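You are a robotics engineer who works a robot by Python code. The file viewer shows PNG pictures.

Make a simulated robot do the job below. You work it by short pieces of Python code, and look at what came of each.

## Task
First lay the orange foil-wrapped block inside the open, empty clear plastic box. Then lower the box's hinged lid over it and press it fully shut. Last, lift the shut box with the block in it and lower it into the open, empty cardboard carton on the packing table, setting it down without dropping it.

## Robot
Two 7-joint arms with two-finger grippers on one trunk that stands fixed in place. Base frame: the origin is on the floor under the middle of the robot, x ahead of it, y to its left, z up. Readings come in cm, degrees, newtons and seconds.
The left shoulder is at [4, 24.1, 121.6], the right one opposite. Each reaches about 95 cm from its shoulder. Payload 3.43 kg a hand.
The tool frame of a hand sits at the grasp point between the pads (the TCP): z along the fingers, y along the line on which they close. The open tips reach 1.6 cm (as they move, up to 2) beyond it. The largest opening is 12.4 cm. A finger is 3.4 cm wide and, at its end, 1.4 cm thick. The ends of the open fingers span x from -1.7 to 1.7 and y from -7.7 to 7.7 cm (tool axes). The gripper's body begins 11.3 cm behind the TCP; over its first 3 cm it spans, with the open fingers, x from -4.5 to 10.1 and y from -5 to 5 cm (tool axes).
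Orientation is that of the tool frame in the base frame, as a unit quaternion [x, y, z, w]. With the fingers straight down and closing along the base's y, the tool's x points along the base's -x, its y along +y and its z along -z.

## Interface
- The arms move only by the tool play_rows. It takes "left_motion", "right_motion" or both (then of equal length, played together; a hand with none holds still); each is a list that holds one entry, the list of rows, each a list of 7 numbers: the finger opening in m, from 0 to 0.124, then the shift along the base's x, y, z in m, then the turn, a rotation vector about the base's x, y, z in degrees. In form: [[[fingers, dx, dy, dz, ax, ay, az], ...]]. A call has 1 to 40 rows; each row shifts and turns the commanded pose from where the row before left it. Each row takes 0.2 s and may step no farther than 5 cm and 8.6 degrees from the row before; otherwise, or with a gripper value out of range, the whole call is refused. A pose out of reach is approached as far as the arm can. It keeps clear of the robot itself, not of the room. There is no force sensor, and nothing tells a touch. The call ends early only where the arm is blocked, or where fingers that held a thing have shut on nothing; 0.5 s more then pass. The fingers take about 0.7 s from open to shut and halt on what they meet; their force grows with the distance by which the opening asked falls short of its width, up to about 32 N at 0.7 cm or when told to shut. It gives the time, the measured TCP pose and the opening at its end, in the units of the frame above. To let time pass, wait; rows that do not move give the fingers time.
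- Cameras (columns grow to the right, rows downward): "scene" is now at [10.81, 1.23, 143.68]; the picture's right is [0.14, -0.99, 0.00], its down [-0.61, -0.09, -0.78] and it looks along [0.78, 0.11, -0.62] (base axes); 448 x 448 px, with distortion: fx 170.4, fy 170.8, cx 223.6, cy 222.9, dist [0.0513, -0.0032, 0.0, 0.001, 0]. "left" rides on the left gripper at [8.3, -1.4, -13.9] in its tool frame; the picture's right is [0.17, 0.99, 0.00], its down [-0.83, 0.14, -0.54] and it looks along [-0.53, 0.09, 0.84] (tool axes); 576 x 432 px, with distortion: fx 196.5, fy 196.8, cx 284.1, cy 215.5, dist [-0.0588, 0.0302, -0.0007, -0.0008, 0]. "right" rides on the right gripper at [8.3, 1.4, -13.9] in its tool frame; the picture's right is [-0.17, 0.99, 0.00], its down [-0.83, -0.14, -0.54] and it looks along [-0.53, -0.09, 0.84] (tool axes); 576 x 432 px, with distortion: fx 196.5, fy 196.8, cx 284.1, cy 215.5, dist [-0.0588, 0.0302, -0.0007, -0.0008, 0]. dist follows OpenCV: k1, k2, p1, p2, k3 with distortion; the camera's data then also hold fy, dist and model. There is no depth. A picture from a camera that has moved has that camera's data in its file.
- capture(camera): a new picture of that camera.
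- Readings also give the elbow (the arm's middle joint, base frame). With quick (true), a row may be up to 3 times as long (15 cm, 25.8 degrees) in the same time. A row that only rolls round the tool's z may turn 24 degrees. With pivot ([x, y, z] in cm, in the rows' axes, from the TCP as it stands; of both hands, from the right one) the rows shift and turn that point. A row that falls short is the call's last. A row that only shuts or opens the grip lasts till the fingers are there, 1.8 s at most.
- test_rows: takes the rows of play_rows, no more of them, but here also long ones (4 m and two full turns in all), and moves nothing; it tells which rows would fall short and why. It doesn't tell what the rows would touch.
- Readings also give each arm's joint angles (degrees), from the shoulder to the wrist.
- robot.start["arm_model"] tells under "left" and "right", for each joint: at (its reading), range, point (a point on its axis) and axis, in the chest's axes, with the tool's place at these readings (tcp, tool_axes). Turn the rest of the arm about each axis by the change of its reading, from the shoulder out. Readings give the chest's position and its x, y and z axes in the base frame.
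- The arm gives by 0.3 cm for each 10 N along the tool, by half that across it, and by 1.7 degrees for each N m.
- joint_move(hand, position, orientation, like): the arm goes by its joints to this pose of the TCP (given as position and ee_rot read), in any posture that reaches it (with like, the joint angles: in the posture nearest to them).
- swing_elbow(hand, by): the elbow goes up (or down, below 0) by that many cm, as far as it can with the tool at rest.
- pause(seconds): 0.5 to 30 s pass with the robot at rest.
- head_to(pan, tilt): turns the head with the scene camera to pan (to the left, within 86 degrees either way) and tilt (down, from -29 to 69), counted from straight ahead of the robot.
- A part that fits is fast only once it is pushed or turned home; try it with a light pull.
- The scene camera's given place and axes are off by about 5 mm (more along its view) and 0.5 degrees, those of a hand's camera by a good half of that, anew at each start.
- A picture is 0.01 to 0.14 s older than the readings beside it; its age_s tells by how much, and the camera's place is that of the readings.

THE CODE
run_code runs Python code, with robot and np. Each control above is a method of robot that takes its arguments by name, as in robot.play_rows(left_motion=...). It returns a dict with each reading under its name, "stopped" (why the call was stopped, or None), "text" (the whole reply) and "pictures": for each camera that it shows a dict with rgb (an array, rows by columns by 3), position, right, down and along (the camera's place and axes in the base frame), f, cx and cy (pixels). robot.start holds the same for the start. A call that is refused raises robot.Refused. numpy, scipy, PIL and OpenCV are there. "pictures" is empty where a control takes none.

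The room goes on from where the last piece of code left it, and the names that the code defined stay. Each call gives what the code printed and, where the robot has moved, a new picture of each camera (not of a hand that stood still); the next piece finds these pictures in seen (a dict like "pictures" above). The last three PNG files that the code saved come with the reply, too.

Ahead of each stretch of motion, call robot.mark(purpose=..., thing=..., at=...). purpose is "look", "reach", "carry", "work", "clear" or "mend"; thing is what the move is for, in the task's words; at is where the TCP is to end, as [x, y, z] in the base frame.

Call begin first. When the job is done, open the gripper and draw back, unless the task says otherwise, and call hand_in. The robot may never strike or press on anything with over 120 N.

Request:
begin()

```text
The code runs in /workdir/runs/start0.
t: 0.0
left_position: [33.76, 24.14, 114.73]
left_ee_rot: [-0.083, 0.997, 0.0, 0.0]
left_opening: 12.39
left_joint angles: [107.6, 59.6, -74.9, 131.1, -112.5, 134.6, -143.9]
left_elbow: [23.75, 54.39, 128.62]
right_position: [32.57, -9.5, 118.45]
right_ee_rot: [-0.082, 0.997, 0.001, 0.0]
right_opening: 12.39
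right_joint angles: [112.5, 33.4, -74.3, 123.5, -103.2, 126.9, -138.4]
right_elbow: [33.46, -41.74, 134.72]
chest position: [0.0, 0.03, 121.5]
chest axes: [[1.0, 0.0, 0.0], [0.0, 1.0, 0.0], [0.0, 0.0, 1.0]]
head pan, tilt: [7.9, 38.3]
at 0 s; pictures: scene, right, left
```

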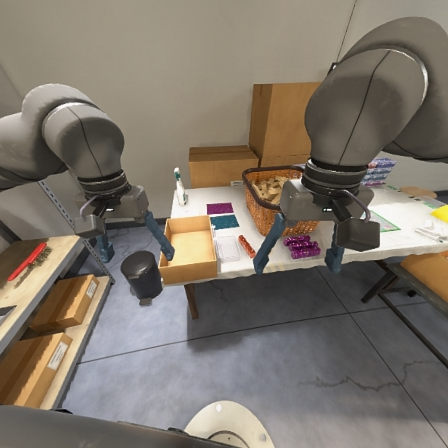

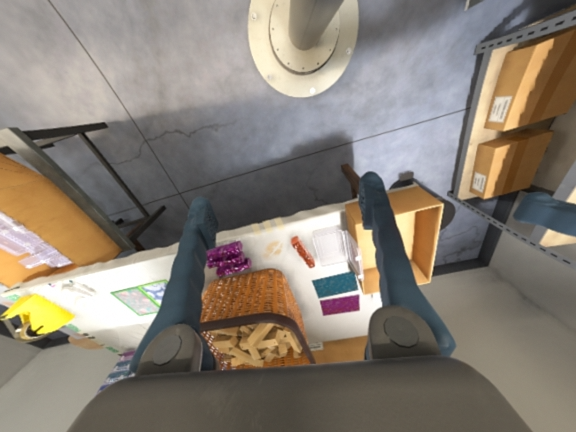

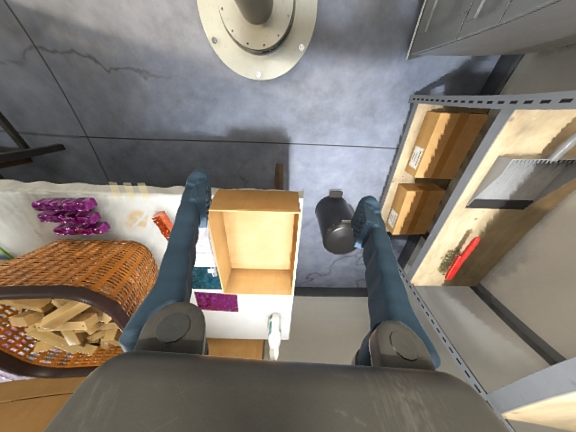

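```python
import cv2
from PIL import Image
from scipy.spatial.transform import Rotation as Rot
print(robot.start.keys())
P=robot.start['pictures']
for k,p in P.items():
    print(k,{a:(b if a!='rgb' else b.shape) for a,b in p.items()})
print(robot.start['arm_model'])
def crop(p,box,s,name):
    x0,y0,x1,y1=box
    im=Image.fromarray(np.asarray(p['rgb']).astype(np.uint8)).crop(box).resize(((x1-x0)*s,(y1-y0)*s),Image.BICUBIC)
    im.save(name)
crop(P['scene'],(150,190,290,300),7,'a.png')
crop(P['right'],(270,180,450,320),6,'b.png')
crop(P['left'],(140,170,320,320),6,'c.png')
```

```text
dict_keys(['stopped', 'text', 't', 'left_position', 'left_ee_rot', 'left_opening', 'left_joint angles', 'left_elbow', 'right_position', 'right_ee_rot', 'right_opening', 'right_joint angles', 'right_elbow', 'chest position', 'chest axes', 'head pan, tilt', 'pictures', 'arm_model'])
scene {'position': array([ 10.81,   1.23, 143.68]), 'right': array([ 0.1381, -0.9904,  0.    ]), 'down': array([-0.614 , -0.0856, -0.7847]), 'along': array([ 0.7771,  0.1084, -0.6199]), 'f': 170.4, 'cx': 223.6, 'cy': 222.9, 'fy': 170.8, 'dist': array([ 0.0513, -0.0032,  0.    ,  0.001 ,  0.    ]), 'model': 'radial', 'age_s': 0.035, 'rgb': (448, 448, 3)}
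right {'position': array([ 24.2 ,  -9.36, 132.36]), 'right': array([0.0021, 1.    , 0.0027]), 'down': array([ 0.8427, -0.0031,  0.5384]), 'along': array([ 0.5384,  0.0012, -0.8427]), 'f': 196.5, 'cx': 284.1, 'cy': 215.5, 'fy': 196.8, 'dist': array([-0.0588,  0.0302, -0.0007, -0.0008,  0.    ]), 'model': 'radial', 'age_s': 0.037, 'rgb': (432, 576, 3)}
left {'position': array([ 26.01,  21.37, 128.78]), 'right': array([-3.255e-01,  9.455e-01,  2.000e-04]), 'down': array([0.7958, 0.2738, 0.5401]), 'along': array([ 0.5106,  0.176 , -0.8416]), 'f': 196.5, 'cx': 284.1, 'cy': 215.5, 'fy': 196.8, 'dist': array([-0.0588,  0.0302, -0.0007, -0.0008,  0.    ]), 'model': 'radial', 'age_s': 0.037, 'rgb': (432, 576, 3)}
{'left': {'at': [107.64, 59.61, -74.95, 131.1, -112.54, 134.55, -143.88], 'range': [[-66.0, 170.0], [-23.0, 147.0], [-147.0, 147.0], [2.0, 144.0], [-164.0, 164.0], [-164.0, 164.0], [-172.0, 172.0]], 'point': [[4.0, 16.83, 0.0], [4.0, 24.12, 0.0], [9.3, 33.6, 1.68], [23.89, 54.19, 7.18], [28.86, 45.26, 11.5], [33.88, 24.1, 17.75], [33.88, 24.1, 12.25]], 'axis': [[0.0, -1.0, 0.0], [-0.3031, 0.0, 0.953], [-0.4821, -0.8626, -0.1533], [0.5062, -0.1314, -0.8524], [-0.2219, 0.9352, -0.2759], [0.3876, 0.7743, 0.5002], [-0.0001, 0.0, 1.0]], 'slides': [False, False, False, False, False, False, False], 'tcp': [33.88, 24.1, -6.75], 'tool_axes': [[-0.9862, -0.1656, -0.0001], [-0.1656, 0.9862, 0.0], [0.0001, 0.0, -1.0]]}, 'right': {'at': [112.46, 33.45, -74.26, 123.46, -103.19, 126.92, -138.41], 'range': [[-66.0, 170.0], [-23.0, 147.0], [-147.0, 147.0], [2.0, 144.0], [-164.0, 164.0], [-164.0, 164.0], [-172.0, 172.0]], 'point': [[4.0, -16.84, 0.0], [4.0, -24.13, 0.0], [12.47, -30.18, 3.5], [33.45, -41.8, 13.09], [35.04, -31.49, 16.86], [32.72, -9.45, 21.44], [32.71, -9.44, 15.94]], 'axis':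 [[0.0, -1.0, 0.0], [0.382, 0.0, -0.9242], [0.7711, -0.5512, 0.3187], [-0.5058, -0.2263, 0.8324], [-0.1025, 0.9739, 0.2025], [-0.6734, 0.5462, -0.4981], [-0.0013, 0.0022, -1.0]], 'slides': [False, False, False, False, False, False, False], 'tcp': [32.68, -9.4, -3.06], 'tool_axes': [[-0.9866, -0.1633, 0.0009], [-0.1633, 0.9866, 0.0024], [-0.0013, 0.0022, -1.0]]}}
at 0 s; pictures: a.png, b.png, c.png
```

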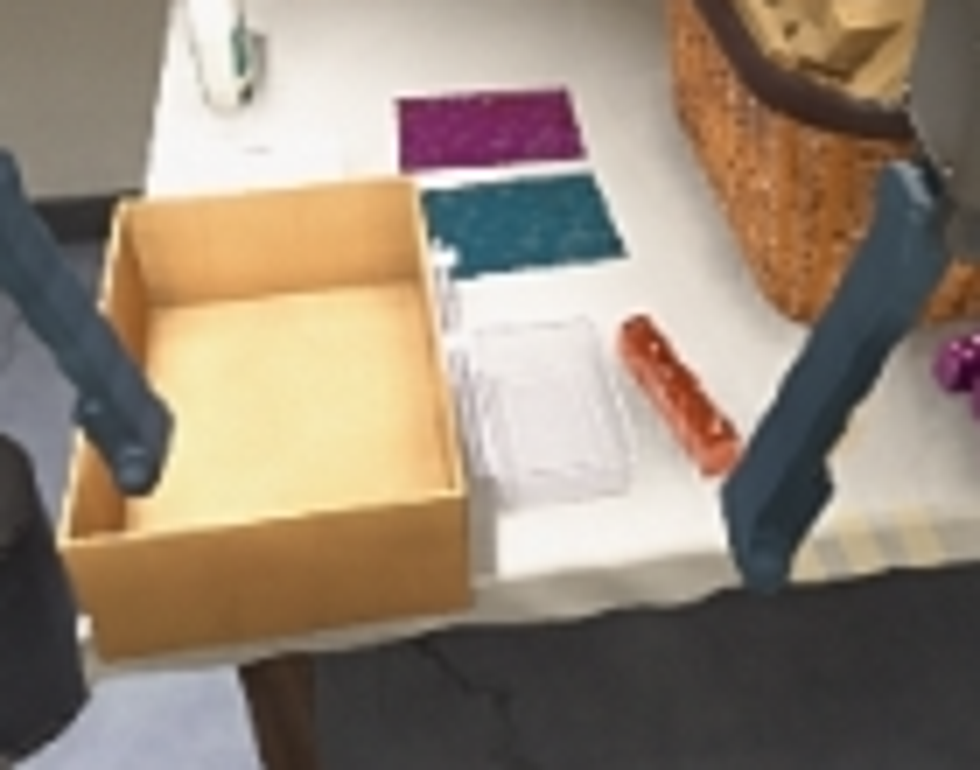

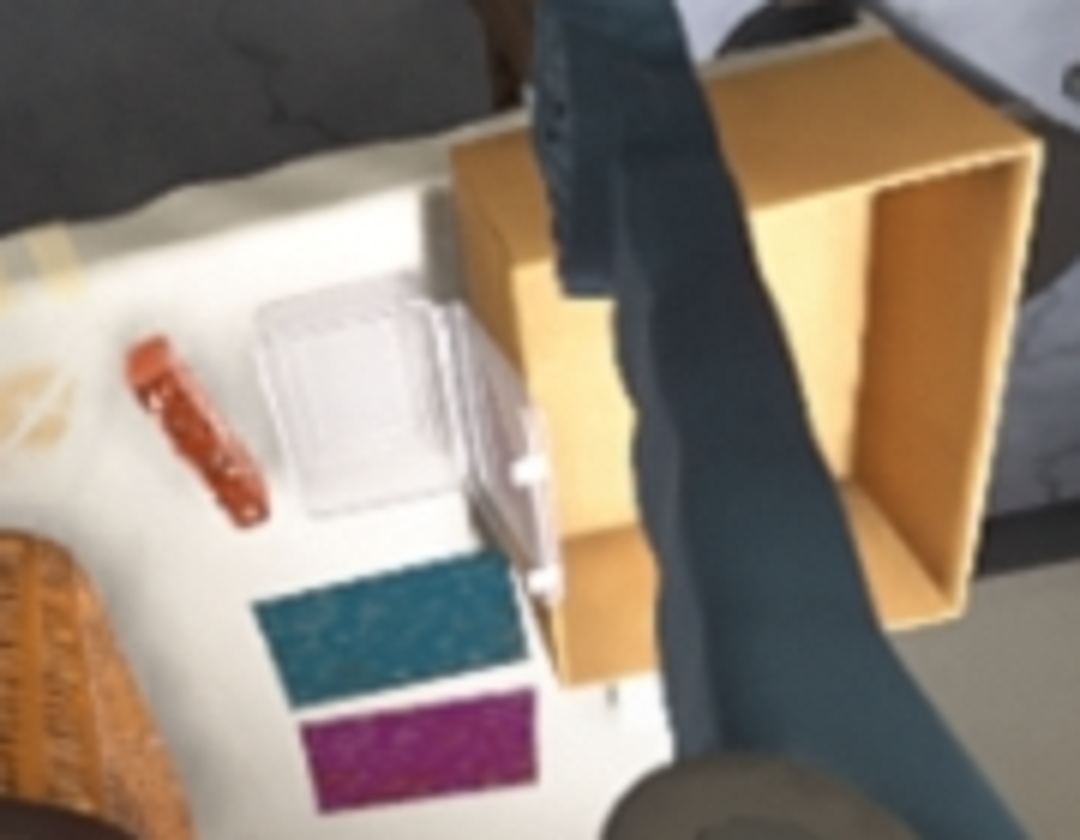

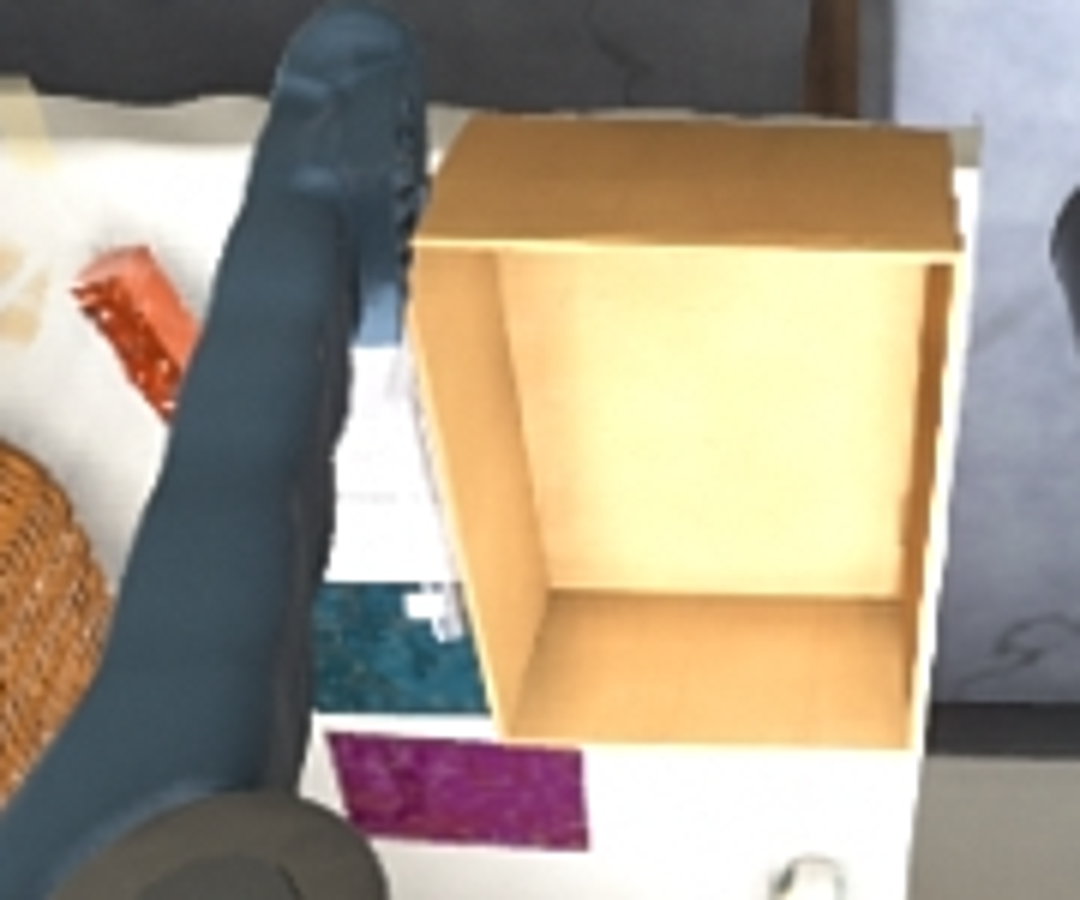

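```python
def K(p): return np.array([[p['f'],0,p['cx']],[0,p['fy'],p['cy']],[0,0,1]])
def RC(p): return np.stack([p['right'],p['down'],p['along']],1)
def ray(p,u,v):
    n=cv2.undistortPointsIter(np.array([[[u,v]]],float),K(p),np.array(p['dist'],float),None,None,(3,100,1e-9))[0,0]
    d=RC(p)@np.array([n[0],n[1],1]); return np.array(p['position'],float),d/np.linalg.norm(d)
def proj(p,X):
    X=np.atleast_2d(X).astype(float)
    c=(X-np.array(p['position']))@RC(p)
    return cv2.projectPoints(c,np.zeros(3),np.zeros(3),K(p),np.array(p['dist'],float))[0][:,0]
def tri(*obs):
    A=np.zeros((3,3));b=np.zeros(3)
    for p,u,v in obs:
        o,d=ray(p,u,v);M=np.eye(3)-np.outer(d,d);A+=M;b+=M@o
    X=np.linalg.solve(A,b)
    return X.round(2),[ (proj(p,X)[0]-[u,v]).round(1) for p,u,v in obs]
def onz(p,u,v,z):
    o,d=ray(p,u,v);return (o+d*(z-o[2])/d[2]).round(2)
S0,R0,L0=P['scene'],P['right'],P['left']
a=lambda u,v:(S0,150+(u+.5)/7-.5,190+(v+.5)/7-.5)
b=lambda u,v:(R0,270+(u+.5)/6-.5,180+(v+.5)/6-.5)
c=lambda u,v:(L0,140+(u+.5)/6-.5,170+(v+.5)/6-.5)
print('purple far left',tri(a(394,98),b(538,783),c(589,851)))
print('purple far right',tri(a(568,87),b(320,815)))
print('purple near right',tri(a(586,158),b(300,722),c(326,731)))
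print('teal near right',tri(a(627,257),b(251,603)))
print('carton top near left',tri(a(62,543),b(1040,145),c(960,257)))
print('carton top near right',tri(a(464,492),b(515,267),c(412,242)))
print('carton top far right',tri(a(414,177),b(562,686),c(500,740)))
print('carton top far left',tri(a(120,201),b(962,617),c(918,752)))
print('carton bot near right',tri(a(472,605),b(451,150),c(470,115)))
print('carton bot near left',tri(a(100,660),b(888,35),c(952,130)))
print('carton in bot far left',tri(a(150,308),b(850,480),c(900,598)))
print('block near',tri(a(720,455),b(148,365),c(110,280)))
print('block far',tri(a(635,322),b(252,520)))
print('latch far',tri(a(440,255),b(540,582),c(425,605)))
print('box far right top',tri(a(590,320),b(312,517)))
print('box near right top',tri(a(635,465),b(255,340)))
```

```text
purple far left (array([118.69,  29.56,  74.83]), [array([0.4, 0. ]), array([ 0.3, -0.4]), array([0.2, 0.5])])
purple far right (array([126.13,  11.65,  73.28]), [array([ 0., -0.]), array([ 0. , -0.1])])
purple near right (array([109.47,   7.96,  75.09]), [array([0.2, 0.3]), array([0.2, 0.1]), array([0.1, 0.4])])
teal near right (array([96.41,  3.04, 73.7 ]), [array([-0.,  0.]), array([0., 0.])])
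carton top near left (array([49.12, 33.  , 87.8 ]), [array([-1.2,  0.5]), array([-0.5, -0.1]), array([-1.4,  0.8])])
carton top near right (array([56.87, 11.27, 86.17]), [array([-0.7,  0.8]), array([-0.4,  0.4]), array([-0.9,  0.8])])
carton top far right (array([88.25, 20.54, 86.93]), [array([ 0.1, -0.1]), array([ 0.1, -0.3]), array([0.1, 0.1])])
carton top far left (array([81.91, 43.45, 86.84]), [array([-0.7, -0.2]), array([-0.8, -1.1]), array([-0.8,  0.8])])
carton bot near right (array([55.92, 10.75, 76.12]), [array([-0.4,  0.8]), array([-0. , -0.1]), array([-0.8,  1.2])])
carton bot near left (array([49.28, 33.48, 75.54]), [array([-0.9,  1. ]), array([-0.,  0.]), array([-1.3,  1.1])])
carton in bot far left (array([81.52, 42.67, 75.79]), [array([-0.1, -0. ]), array([-0.2, -0.9]), array([-0.3,  0.9])])
block near (array([70.17, -5.44, 77.53]), [array([0.5, 0.1]), array([0.5, 0.6]), array([ 0.4, -0.4])])
block far (array([83.75,  1.73, 77.2 ]), [array([-0. ,  0.1]), array([0. , 0.2])])
latch far (array([75.07, 15.52, 89.71]), [array([0.6, 0.3]), array([ 0.5, -0.4]), array([0.2, 0.9])])
box far right top (array([81.81,  5.31, 78.76]), [array([-0. ,  0.1]), array([0. , 0.1])])
box near right top (array([68.4 ,  0.77, 77.3 ]), [array([0.1, 0.3]), array([0.1, 0.4])])
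at 0 s; pictures: none, as the robot has not moved
```

```python
from scipy.optimize import least_squares
AM=robot.start['arm_model']; CH=np.array(robot.start['chest position'])
def fk(h,q,pts=False):
    m=AM[h];R=np.eye(3);t=np.zeros(3);out=[]
    for i in range(7):
        p=np.array(m['point'][i]);ax=np.array(m['axis'][i]);ax=ax/np.linalg.norm(ax)
        out.append(R@p+t+CH)
        Ri=Rot.from_rotvec(ax*np.radians(q[i]-m['at'][i])).as_matrix()
        t=R@(p-Ri@p)+t;R=R@Ri
    T=R@np.array(m['tcp'])+t+CH;Rt=R@np.array(m['tool_axes']).T
    return (T,Rt,np.array(out)) if pts else (T,Rt)
for h in ('left','right'):
    q=list(AM[h]['at'])
    for e in (2,10,20,30,40,60):
        q[3]=e;T,Rt,o=fk(h,q,True);print(h,e,np.linalg.norm(o[5]-o[1]).round(1),np.linalg.norm(T-o[5]).round(1))
def ori(yaw,tilt,roll=0):
    # fingers down, tilted forward (tips away) by tilt about the closing line, heading yaw; roll: about heading (tips to the left +)
    R0=np.array([[-1,0,0],[0,1,0],[0,0,-1]],float)
    return (Rot.from_euler('z',yaw,degrees=True)*Rot.from_euler('x',roll,degrees=True)*Rot.from_euler('y',-tilt,degrees=True)).as_matrix()@R0
SH={'left':np.array([4,24.1,121.5]),'right':np.array([4,-24.1,121.5])}
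def wd(h,X,R): return np.linalg.norm(np.array(X)-24.5*R[:,2]-SH[h]).round(1)
for t in (0,15,25,30,35,40,45,50):
    print(t,'block',wd('right',[77,-2,76.5],ori(27,t)),wd('left',[77,-2,76.5],ori(27,t)),'box',wd('right',[73.5,8,77],ori(18,t)),wd('left',[73.5,8,77],ori(18,t)),'carton',wd('right',[69,27,77],ori(18,t)),wd('left',[69,27,77],ori(18,t)))
crop(R0,(285,215,375,290),12,'b.png')
crop(S0,(205,220,265,270),16,'a.png')
```

```text
left 2 70.0 24.5
left 10 70.2 24.5
left 20 69.9 24.5
left 30 69.1 24.5
left 40 67.8 24.5
left 60 63.7 24.5
right 2 70.0 24.5
right 10 70.2 24.5
right 20 69.9 24.5
right 30 69.1 24.5
right 40 67.8 24.5
right 60 63.7 24.5
0 block 79.0 80.2 box 79.1 74.1 carton 85.1 68.1
15 block 73.2 76.4 box 73.3 69.2 carton 79.5 62.5
25 block 69.9 74.4 box 69.9 66.5 carton 76.4 59.5
30 block 68.5 73.6 box 68.5 65.5 carton 75.0 58.2
35 block 67.3 73.0 box 67.2 64.5 carton 73.8 57.1
40 block 66.2 72.6 box 66.2 63.8 carton 72.8 56.3
45 block 65.4 72.3 box 65.3 63.3 carton 72.0 55.7
50 block 64.9 72.3 box 64.7 63.0 carton 71.4 55.3
at 0 s; pictures: b.png, a.png
```

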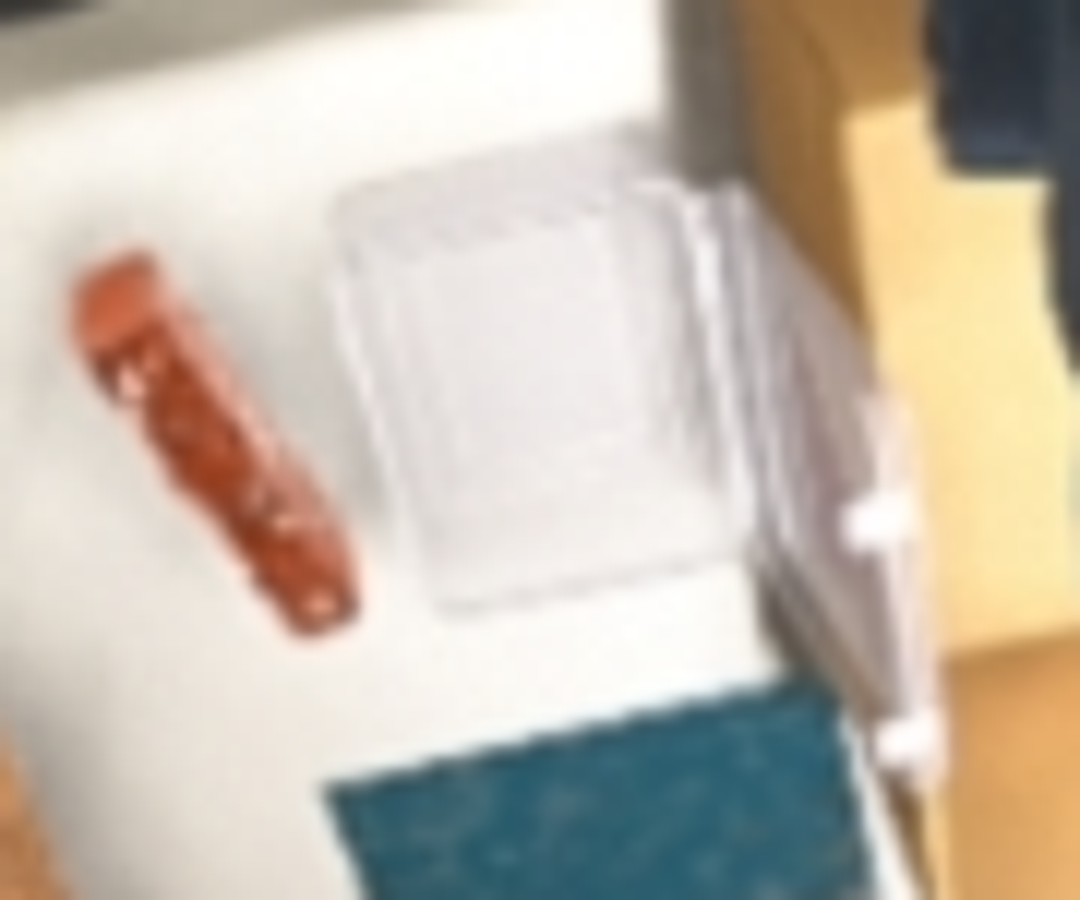

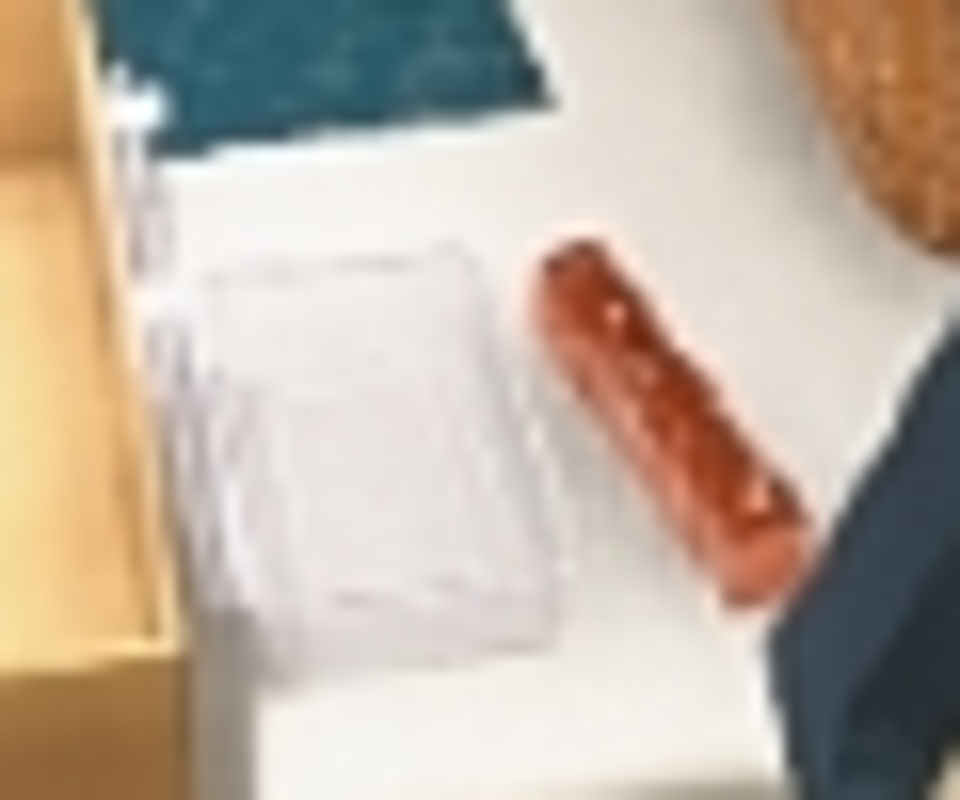

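```python
def ikpath(h,q,poses):
    q=np.array(q,float);lo,hi=np.array(AM[h]['range']).T
    out=[]
    for X,R in poses:
        q0=q.copy()
        def f(q):
            T,Rt=fk(h,q);return np.r_[T-X,Rot.from_matrix(Rt@R.T).as_rotvec()*30,(q-q0)*0.005]
        r=least_squares(f,np.clip(q,lo+.01,hi-.01),bounds=(lo,hi));q=r.x;out.append((q.round(0),np.abs(r.fun[:6]).max().round(2)))
    return out
ST={h:dict(X=np.array(robot.start[h+'_position'],float),R=Rot.from_quat(robot.start[h+'_ee_rot']).as_matrix(),g=12.4) for h in('left','right')}
def spin(R,deg): return R@Rot.from_euler('z',deg,degrees=True).as_matrix()
for h,X1,yaw,t in (('right',[77,-2,76.5],27,32),('left',[73.5,8,77],18,25)):
  for sp in (0,180,-180):
    poses=[(ST[h]['X']+(np.array(X1)-ST[h]['X'])*s,spin(ori(9.4+(yaw-9.4)*s,t*s),sp*s)) for s in np.linspace(0,1,25)]
    o=ikpath(h,AM[h]['at'],poses)
    print(h,sp,o[-1],max(e for _,e in o), fk(h,o[-1][0],True)[2][3].round(0))
# basket & purple blocks
print('basket bottom near-left',onz(S0,265,236,75),onz(S0,249,210,75))
print('basket rim',tri((S0,244,171),(R0,314,365)), tri((S0,262,204),(R0,293,322),(L0,112,303)))
print('purple',onz(S0,284,243,76),onz(S0,293,258,76),onz(S0,319,253,76))
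```

```text
right 0 (array([  77.,    3., -116.,   40.,  -98.,   37., -172.]), np.float64(0.13)) 0.13 [ 39. -23. 112.]
right 180 (array([  57.,    1.,  -51.,   39., -157.,   61.,  -14.]), np.float64(0.0)) 0.0 [ 36. -22. 103.]
right -180 (array([  77.,   -8., -147.,    2., -164.,  -77., -172.]), np.float64(12.99)) 13.79 [ 39. -17. 111.]
left 0 (array([  69.,    6.,  -88.,   47., -152.,   77., -132.]), np.float64(0.0)) 0.0 [ 38.  25. 108.]
left 180 (array([  68.,   -1., -147.,    2., -164.,  -56., -172.]), np.float64(16.06)) 18.82 [ 37.  22. 105.]
left -180 (array([  64.,    5.,  -75.,   47., -164.,   82.,   42.]), np.float64(0.0)) 0.0 [ 37.  24. 106.]
basket bottom near-left [ 87.95 -12.69  75.  ] [114.18  -2.75  75.  ]
basket rim (array([125.9 ,   3.49,  97.58]), [array([-0.6,  1.5]), array([-0.5,  2.9])]) (array([85.69, -6.99, 98.44]), [array([-1.4, -0.7]), array([-1.4, -1.2]), array([-1.3, -0.1])])
purple [ 82.52 -22.53  76.  ] [ 72.28 -25.49  76.  ] [ 77.68 -39.15  76.  ]
at 0 s; pictures: none, as the robot has not moved
```

```python
print('basket near rim',[onz(R0,u,v,98) for u,v in ((293,318),(270,313),(240,316),(205,321))])
def pose(p):  # p=[x,y,z,yaw,tilt,roll,spin,g]
    return np.array(p[:3],float),spin(ori(p[3],p[4],p[5]),p[6]),p[7]
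def mkrows(h,plist):
    X,R=ST[h]['X'].copy(),ST[h]['R'].copy();rows=[]
    for p in plist:
        X1,R1,g=pose(p) if len(p)==8 else p
        rv=Rot.from_matrix(R1@R.T).as_rotvec(degrees=True)
        rows.append([float(min(g/100,0.124))]+[float(v) for v in (X1-X)/100]+[float(v) for v in rv]);X,R=X1,R1
    return rows,(X,R,g)
def ease(n,k=0.25):
    t=(np.arange(n)+.5)/n;v=np.minimum(1,np.minimum(t,1-t)/k);s=np.cumsum(v);return s/s[-1]
def line(p0,p1,n,k=0.25):
    p0,p1=np.array(p0,float),np.array(p1,float);return [p0+(p1-p0)*s for s in ease(n,k)]
CUR={'right':np.r_[ST['right']['X'],9.4,0,0,0,12.4],'left':np.r_[ST['left']['X'],9.5,0,0,0,12.4]}
def go(test=False,**pl):
    kw={};end={}
    for h,l in pl.items():
        rows,end[h]=mkrows(h,l);kw[h+'_motion']=[rows]
        A=np.array(rows);print(h,len(rows),'rows, max step',(np.linalg.norm(A[:,1:4],axis=1).max()*100).round(2),np.linalg.norm(A[:,4:],axis=1).max().round(2))
    if test:
        r=robot.test_rows(**kw);print(r['text']);return r
    r=robot.play_rows(**kw)
    for h in pl:
        ST[h].update(X=end[h][0],R=end[h][1],g=end[h][2])
        if len(pl[h][-1])==8: CUR[h]=np.array(pl[h][-1],float)
        Rm=Rot.from_quat(r[h+'_ee_rot']).as_matrix()
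        print(h,'pos',r[h+'_position'],'err',(np.array(r[h+'_position'])-end[h][0]).round(2),'rot err',Rot.from_matrix(Rm@end[h][1].T).as_rotvec(degrees=True).round(1),'open',r[h+'_opening'],'q',r[h+'_joint angles'],'elbow',r[h+'_elbow'])
    print('t',r['t'],'stopped',r['stopped']);return r
p1=[65,-5,92,25,32,0,180,7.0]
pl=line(CUR['right'],p1,26,0.15)
r=go(test=True,right=pl+[np.array([77,-2,77,27,32,0,180,6.0]),np.array([73.5,8,77.5,18,32,0,180,6.0])])
```

```text
basket near rim [array([84.83, -6.54, 98.  ]), array([ 81.94, -13.74,  98.  ]), array([ 83.66, -23.27,  98.  ]), array([ 86.76, -35.11,  98.  ])]
right 28 rows, max step 19.44 9.0
every row is in reach
at 0 s; pictures: scene
```

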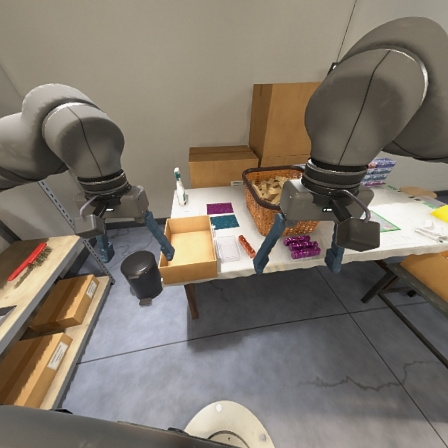

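```python
robot.mark(purpose="reach",thing="orange foil-wrapped block",at=[65,-5,92])
r=go(right=pl)
```

```text
right 26 rows, max step 1.9 7.67
right pos [65.05, -4.94, 92.1] err [0.05 0.06 0.1 ] rot err [ 0.1 -0.2  0. ] open 7.06 q [70.3, 28.6, -76.8, 95.2, -151.7, 82.9, 18.0] elbow [36.02, -39.15, 111.14]
t 5.7 stopped None
at 6 s; pictures: scene, right
```

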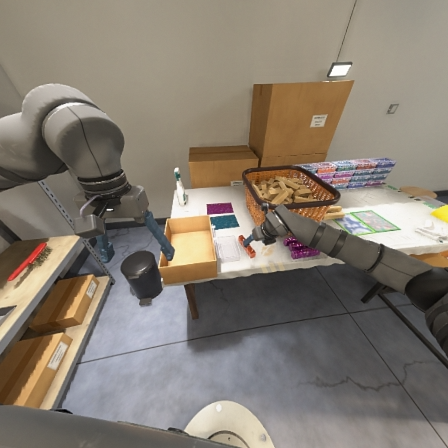

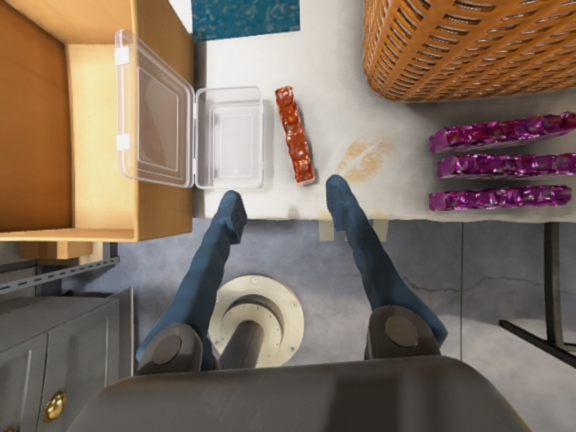

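```python
def avgcap(cam,n=6):
    ps=[robot.capture(camera=cam)['pictures'][cam] for _ in range(n)]
    p=dict(ps[-1]);p['rgb']=np.mean([np.asarray(q['rgb'],float) for q in ps],0);return p
R1=avgcap('right');S1=avgcap('scene')
print({k:v for k,v in R1.items() if k!='rgb'})
crop(R1,(180,70,330,205),8,'a.png')
crop(R1,(100,15,220,205),6,'b.png')
```

```text
{'position': array([ 65.22,  -6.29, 108.25]), 'right': array([ 0.2897, -0.953 , -0.0885]), 'down': array([-0.9563, -0.2919,  0.0121]), 'along': array([-0.0373,  0.0812, -0.996 ]), 'f': 196.5, 'cx': 284.1, 'cy': 215.5, 'fy': 196.8, 'dist': array([-0.0588,  0.0302, -0.0007, -0.0008,  0.    ]), 'model': 'radial', 'age_s': 0.037}
at 6 s; pictures: a.png, b.png
```

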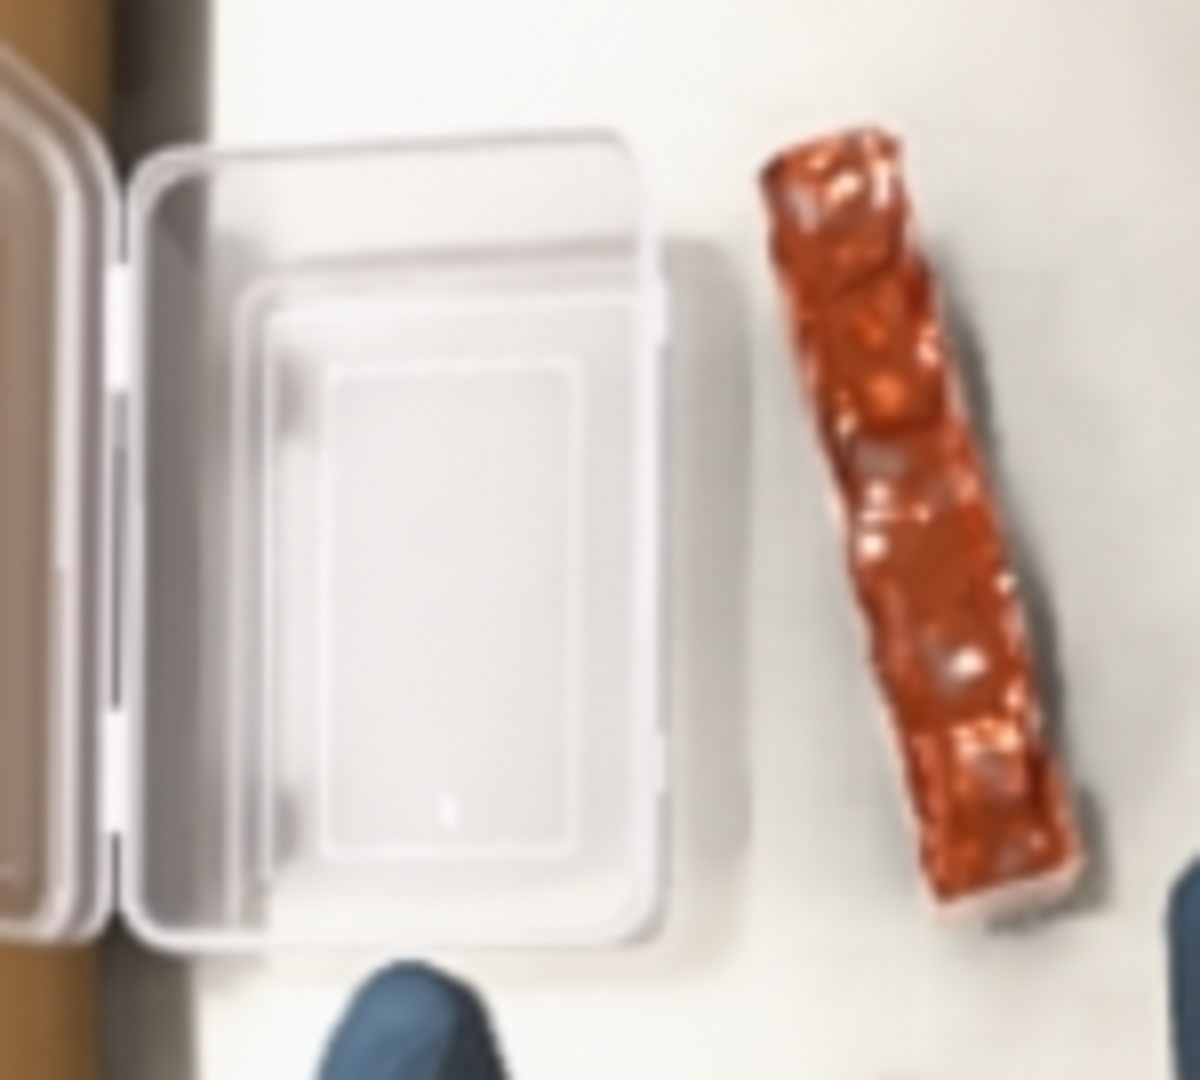

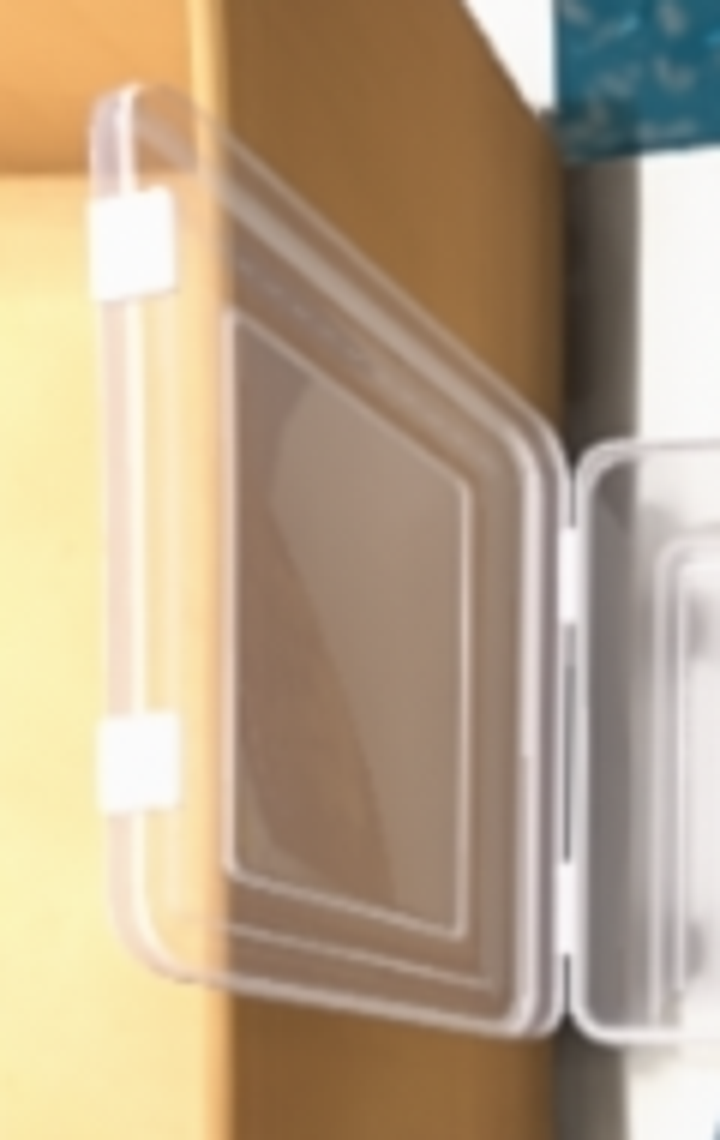

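```python
def mk(p,x0,y0,s): return lambda u,v:(p,x0+(u+.5)/s-.5,y0+(v+.5)/s-.5)
d=mk(R1,180,70,8);e=mk(R1,100,15,6);b2=mk(R0,285,215,12);a2=mk(S0,205,220,16)
print('teal near right',tri((R1,299.5,30),b2(320,785),a2(556,105)))
print('teal near left',tri(e(563,165),b2(800,668),a2(130,163)))
print('latch far',tri(e(133,243),b2(908,742),a2(140,108),c(425,605)))
print('latch near',tri(e(140,763),b2(878,522)))
print('hinge near',tri(d(115,770),b2(700,250)))
print('hinge far',tri(d(120,325),b2(742,490)))
print('rim far right',tri(d(625,140),b2(445,605),a2(462,250)))
print('block top far',tri(d(828,145),b2(330,628),a2(572,243)))
print('block top near',tri(d(1008,880),b2(120,345),a2(780,535),c(100,283)))
print('carton top near right',tri((R1,136,240),b(515,267),c(412,242),a(464,492)))
print('carton bot near right',tri((R1,192,232),b(451,150),c(470,115),a(472,605)))
for z in (79,80,81):
    print(z,'rim',[onz(*d(u,v),z) for u,v in ((128,150),(645,125),(665,945),(122,955))])
for z in (77,78,79):
    print(z,'block',[onz(*d(u,v),z) for u,v in ((755,165),(895,120),(1080,860),(935,903))])
print('floor line',[onz(*d(u,v),75.3) for u,v in ((328,372),(580,360),(572,852),(322,852))])
print('floor edge',[onz(*d(u,v),75.3) for u,v in ((240,285),(640,270),(232,920))])
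```

```text
teal near right (array([95.14,  2.92, 74.85]), [array([1. , 0.9]), array([0.5, 0.3]), array([0. , 0.1])])
teal near left (array([86.71, 18.55, 77.35]), [array([2.6, 4.6]), array([0.5, 1.1]), array([-0.2, -0.2])])
latch far (array([74.97, 15.46, 89.88]), [array([3.4, 5. ]), array([-0.1,  0. ]), array([-0.2, -0.1]), array([-0.1,  1.1])])
latch near (array([66.83, 13.09, 89.94]), [array([2.3, 1.6]), array([0.6, 0.6])])
hinge near (array([67.33, 11.81, 78.43]), [array([2.8, 1.8]), array([1.2, 0.7])])
hinge far (array([75.54, 13.85, 79.69]), [array([0.8, 0.8]), array([0.3, 0.3])])
rim far right (array([81.77,  5.56, 78.7 ]), [array([1.2, 1.1]), array([0.6, 0.7]), array([-0. ,  0.3])])
block top far (array([82.62,  1.77, 78.76]), [array([0.8, 0.6]), array([0.4, 0.5]), array([-0. ,  0.3])])
block top near (array([70.15, -5.51, 78.65]), [array([0.6, 0.5]), array([ 0.2, -0.3]), array([0. , 0.3]), array([-0.1,  0.9])])
carton top near right (array([56.42, 11.28, 86.85]), [array([3.2, 0.6]), array([0.7, 0.5]), array([-1.5,  0.8]), array([-1. ,  0.6])])
carton bot near right (array([56.28, 10.86, 75.64]), [array([0.9, 1.3]), array([-0.2,  0.2]), array([-0.1,  1.6]), array([-0.5,  0.8])])
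79 rim [array([79.24, 15.38, 79.  ]), array([82.08,  5.38, 79.  ]), array([67.19,  0.41, 79.  ]), array([64.  , 10.78, 79.  ])]
80 rim [array([78.76, 14.64, 80.  ]), array([81.51,  4.98, 80.  ]), array([67.12,  0.19, 80.  ]), array([64.04, 10.2 , 80.  ])]
81 rim [array([78.28, 13.9 , 81.  ]), array([80.93,  4.58, 81.  ]), array([ 6.705e+01, -4.000e-02,  8.100e+01]), array([64.08,  9.62, 81.  ])]
77 block [array([82.97,  3.73, 77.  ]), array([84.53,  1.23, 77.  ]), array([71.25, -6.6 , 77.  ]), array([69.64, -4.1 , 77.  ])]
78 block [array([82.4 ,  3.41, 78.  ]), array([83.91,  0.99, 78.  ]), array([71.05, -6.59, 78.  ]), array([69.5 , -4.17, 78.  ])]
79 block [array([81.84,  3.09, 79.  ]), array([83.3 ,  0.75, 79.  ]), array([70.86, -6.58, 79.  ]), array([69.35, -4.24, 79.  ])]
floor line [array([77.36, 12.13, 75.3 ]), array([78.97,  6.73, 75.3 ]), array([68.77,  3.78, 75.3 ]), array([67.27,  9.15, 75.3 ])]
floor edge [array([78.73, 14.68, 75.3 ]), array([81.16,  6.03, 75.3 ]), array([65.29, 10.7 , 75.3 ])]
at 6 s; pictures: none, as the robot has not moved
```

```python
def tiles(lst,name,hw=10,s=10,cols=6):
    ims=[]
    for lab,p,u,v in lst:
        img=np.asarray(p['rgb']).astype(np.uint8)
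        M=np.array([[1/s,0,u-hw],[0,1/s,v-hw]])
        t=cv2.warpAffine(img,M,(2*hw*s,2*hw*s),flags=cv2.INTER_CUBIC|cv2.WARP_INVERSE_MAP)
        cv2.drawMarker(t,(hw*s,hw*s),(0,255,0),cv2.MARKER_CROSS,10,1)
        cv2.putText(t,lab,(2,12),0,0.45,(255,0,0),1);cv2.rectangle(t,(0,0),(2*hw*s-1,2*hw*s-1),(0,0,0),1)
        ims.append(t)
    while len(ims)%cols: ims.append(np.zeros_like(ims[0]))
    Image.fromarray(np.vstack([np.hstack(ims[i:i+cols]) for i in range(0,len(ims),cols)])).save(name)
sift=cv2.SIFT_create(4000,contrastThreshold=0.015)
def feats(p):
    g=cv2.cvtColor(np.asarray(p['rgb']).astype(np.uint8),cv2.COLOR_RGB2GRAY)
    k,ds=sift.detectAndCompute(g,None);return np.array([x.pt for x in k])-0.25,ds
def match(p,q,tol=4):
    (k1,d1),(k2,d2)=feats(p),feats(q);out=[]
    for m,n in cv2.BFMatcher().knnMatch(d1,d2,k=2):
        if m.distance<0.8*n.distance:
            o=[(p,*k1[m.queryIdx]),(q,*k2[m.trainIdx])]
            X,er=tri(*o)
            if np.abs(er).max()<tol and -10<X[2]<105 and (X-p['position'])@p['along']>20: out.append(o)
    return out
MM={}
for n,(p,q) in dict(R0R1=(R0,R1),R0L0=(R0,L0),R1L0=(R1,L0),S1R1=(S1,R1),S1R0=(S1,R0),S1L0=(S1,L0)).items():
    MM[n]=match(p,q);print(n,len(MM[n]),[int(tri(*o)[0][2]) for o in MM[n]][:60])
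crop(R1,(0,0,576,432),2,'a.png')
```

```text
R0R1 15 [-1, 19, 0, 0, -1, -1, -1, -1, -1, 76, 0, 78, 4, 6, 9]
R0L0 49 [0, 3, 3, 3, 2, 1, 1, 2, 2, 73, 97, 75, 3, 3, 98, 75, 75, 75, 7, 74, 10, 75, 82, 8, 2, 3, 5, 3, 3, 3, 2, 4, 1, 6, 1, 5, 6, 12, 5, 3, 20, 13, 12, 4, 25, 25, 24, 26, 18]
R1L0 4 [38, 5, 5, 6]
S1R1 2 [75, 2]
S1R0 58 [29, 28, 38, 20, 22, 31, 20, 28, 16, 27, 17, 20, 30, 21, 17, 19, 16, 10, 3, 8, 9, 9, 11, 11, 74, 70, 70, 73, 71, 19, 75, 93, 72, 97, 73, 70, 72, 73, 96, 96, 96, 94, 71, 16, 17, 41, 89, 43, 19, 88, 99, 89, 21, 20, 16, 12, 83, 77]
S1L0 71 [73, 69, 77, 41, 58, 53, 53, 86, 32, 19, 33, 30, 26, 25, 70, 24, 30, 42, 12, 28, 68, 24, 76, 48, 37, 19, 84, 31, 23, 22, 13, 61, 32, 19, 25, 6, 10, 34, 4, 4, 5, 5, 5, 4, 77, 88, 75, 75, 7, 11, -2, 76, 9, 8, 76, 5, 5, 5, 5, 5]
at 6 s; pictures: a.png
```

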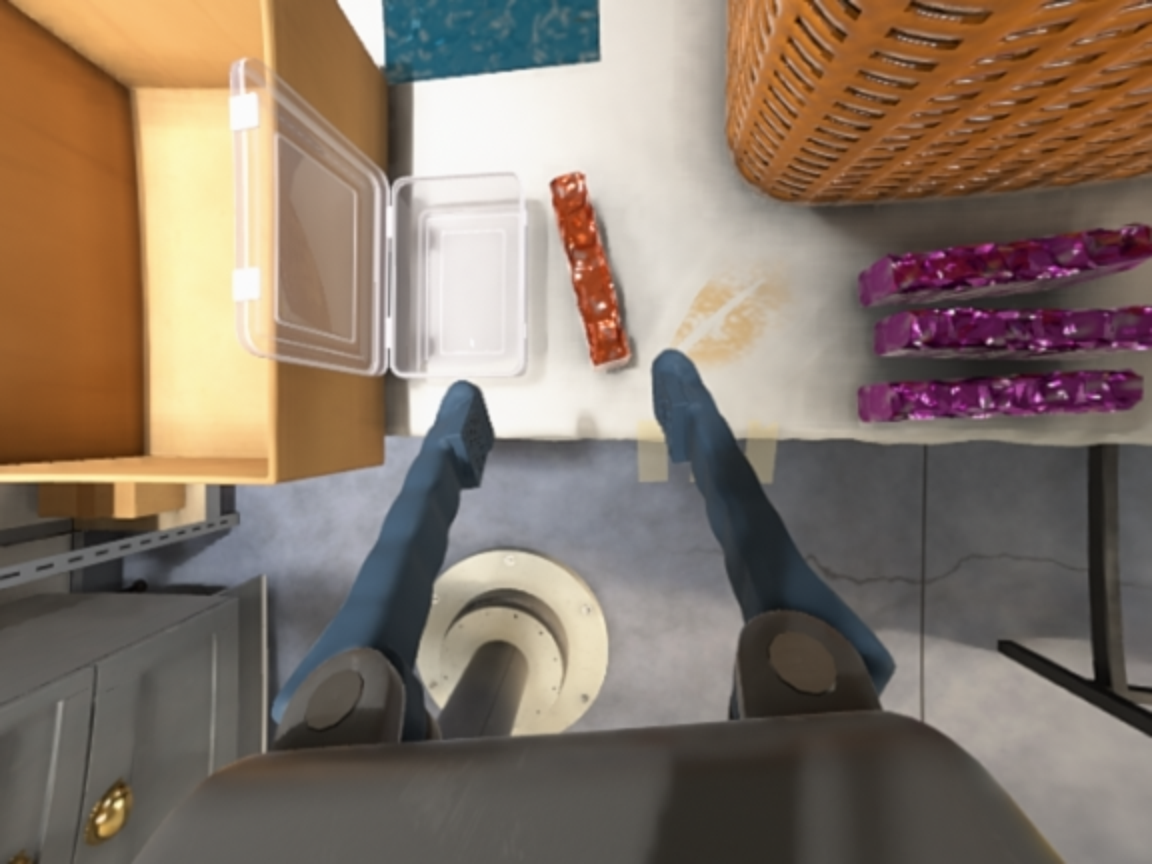

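```python
robot.mark(purpose="reach",thing="orange foil-wrapped block",at=[73.1,-3.7,83.6])
p2=[73.1,-3.7,83.6,30.7,32,0,180,5.0]
r=go(right=line(CUR['right'],p2,7,0.3))
R2=avgcap('right');S2=avgcap('scene')
crop(R2,(130,90,350,260),6,'a.png')
crop(R2,(0,20,190,300),4,'b.png')
```

```text
right 7 rows, max step 2.39 1.16
right pos [73.19, -3.6, 83.65] err [0.09 0.1  0.05] rot err [-0.   0.1  0.1] open 5.09 q [65.6, 17.4, -75.0, 65.9, -141.7, 65.8, 0.6] elbow [37.18, -32.28, 107.66]
t 7.5 stopped None
at 8 s; pictures: scene, right, a.png, b.png
```

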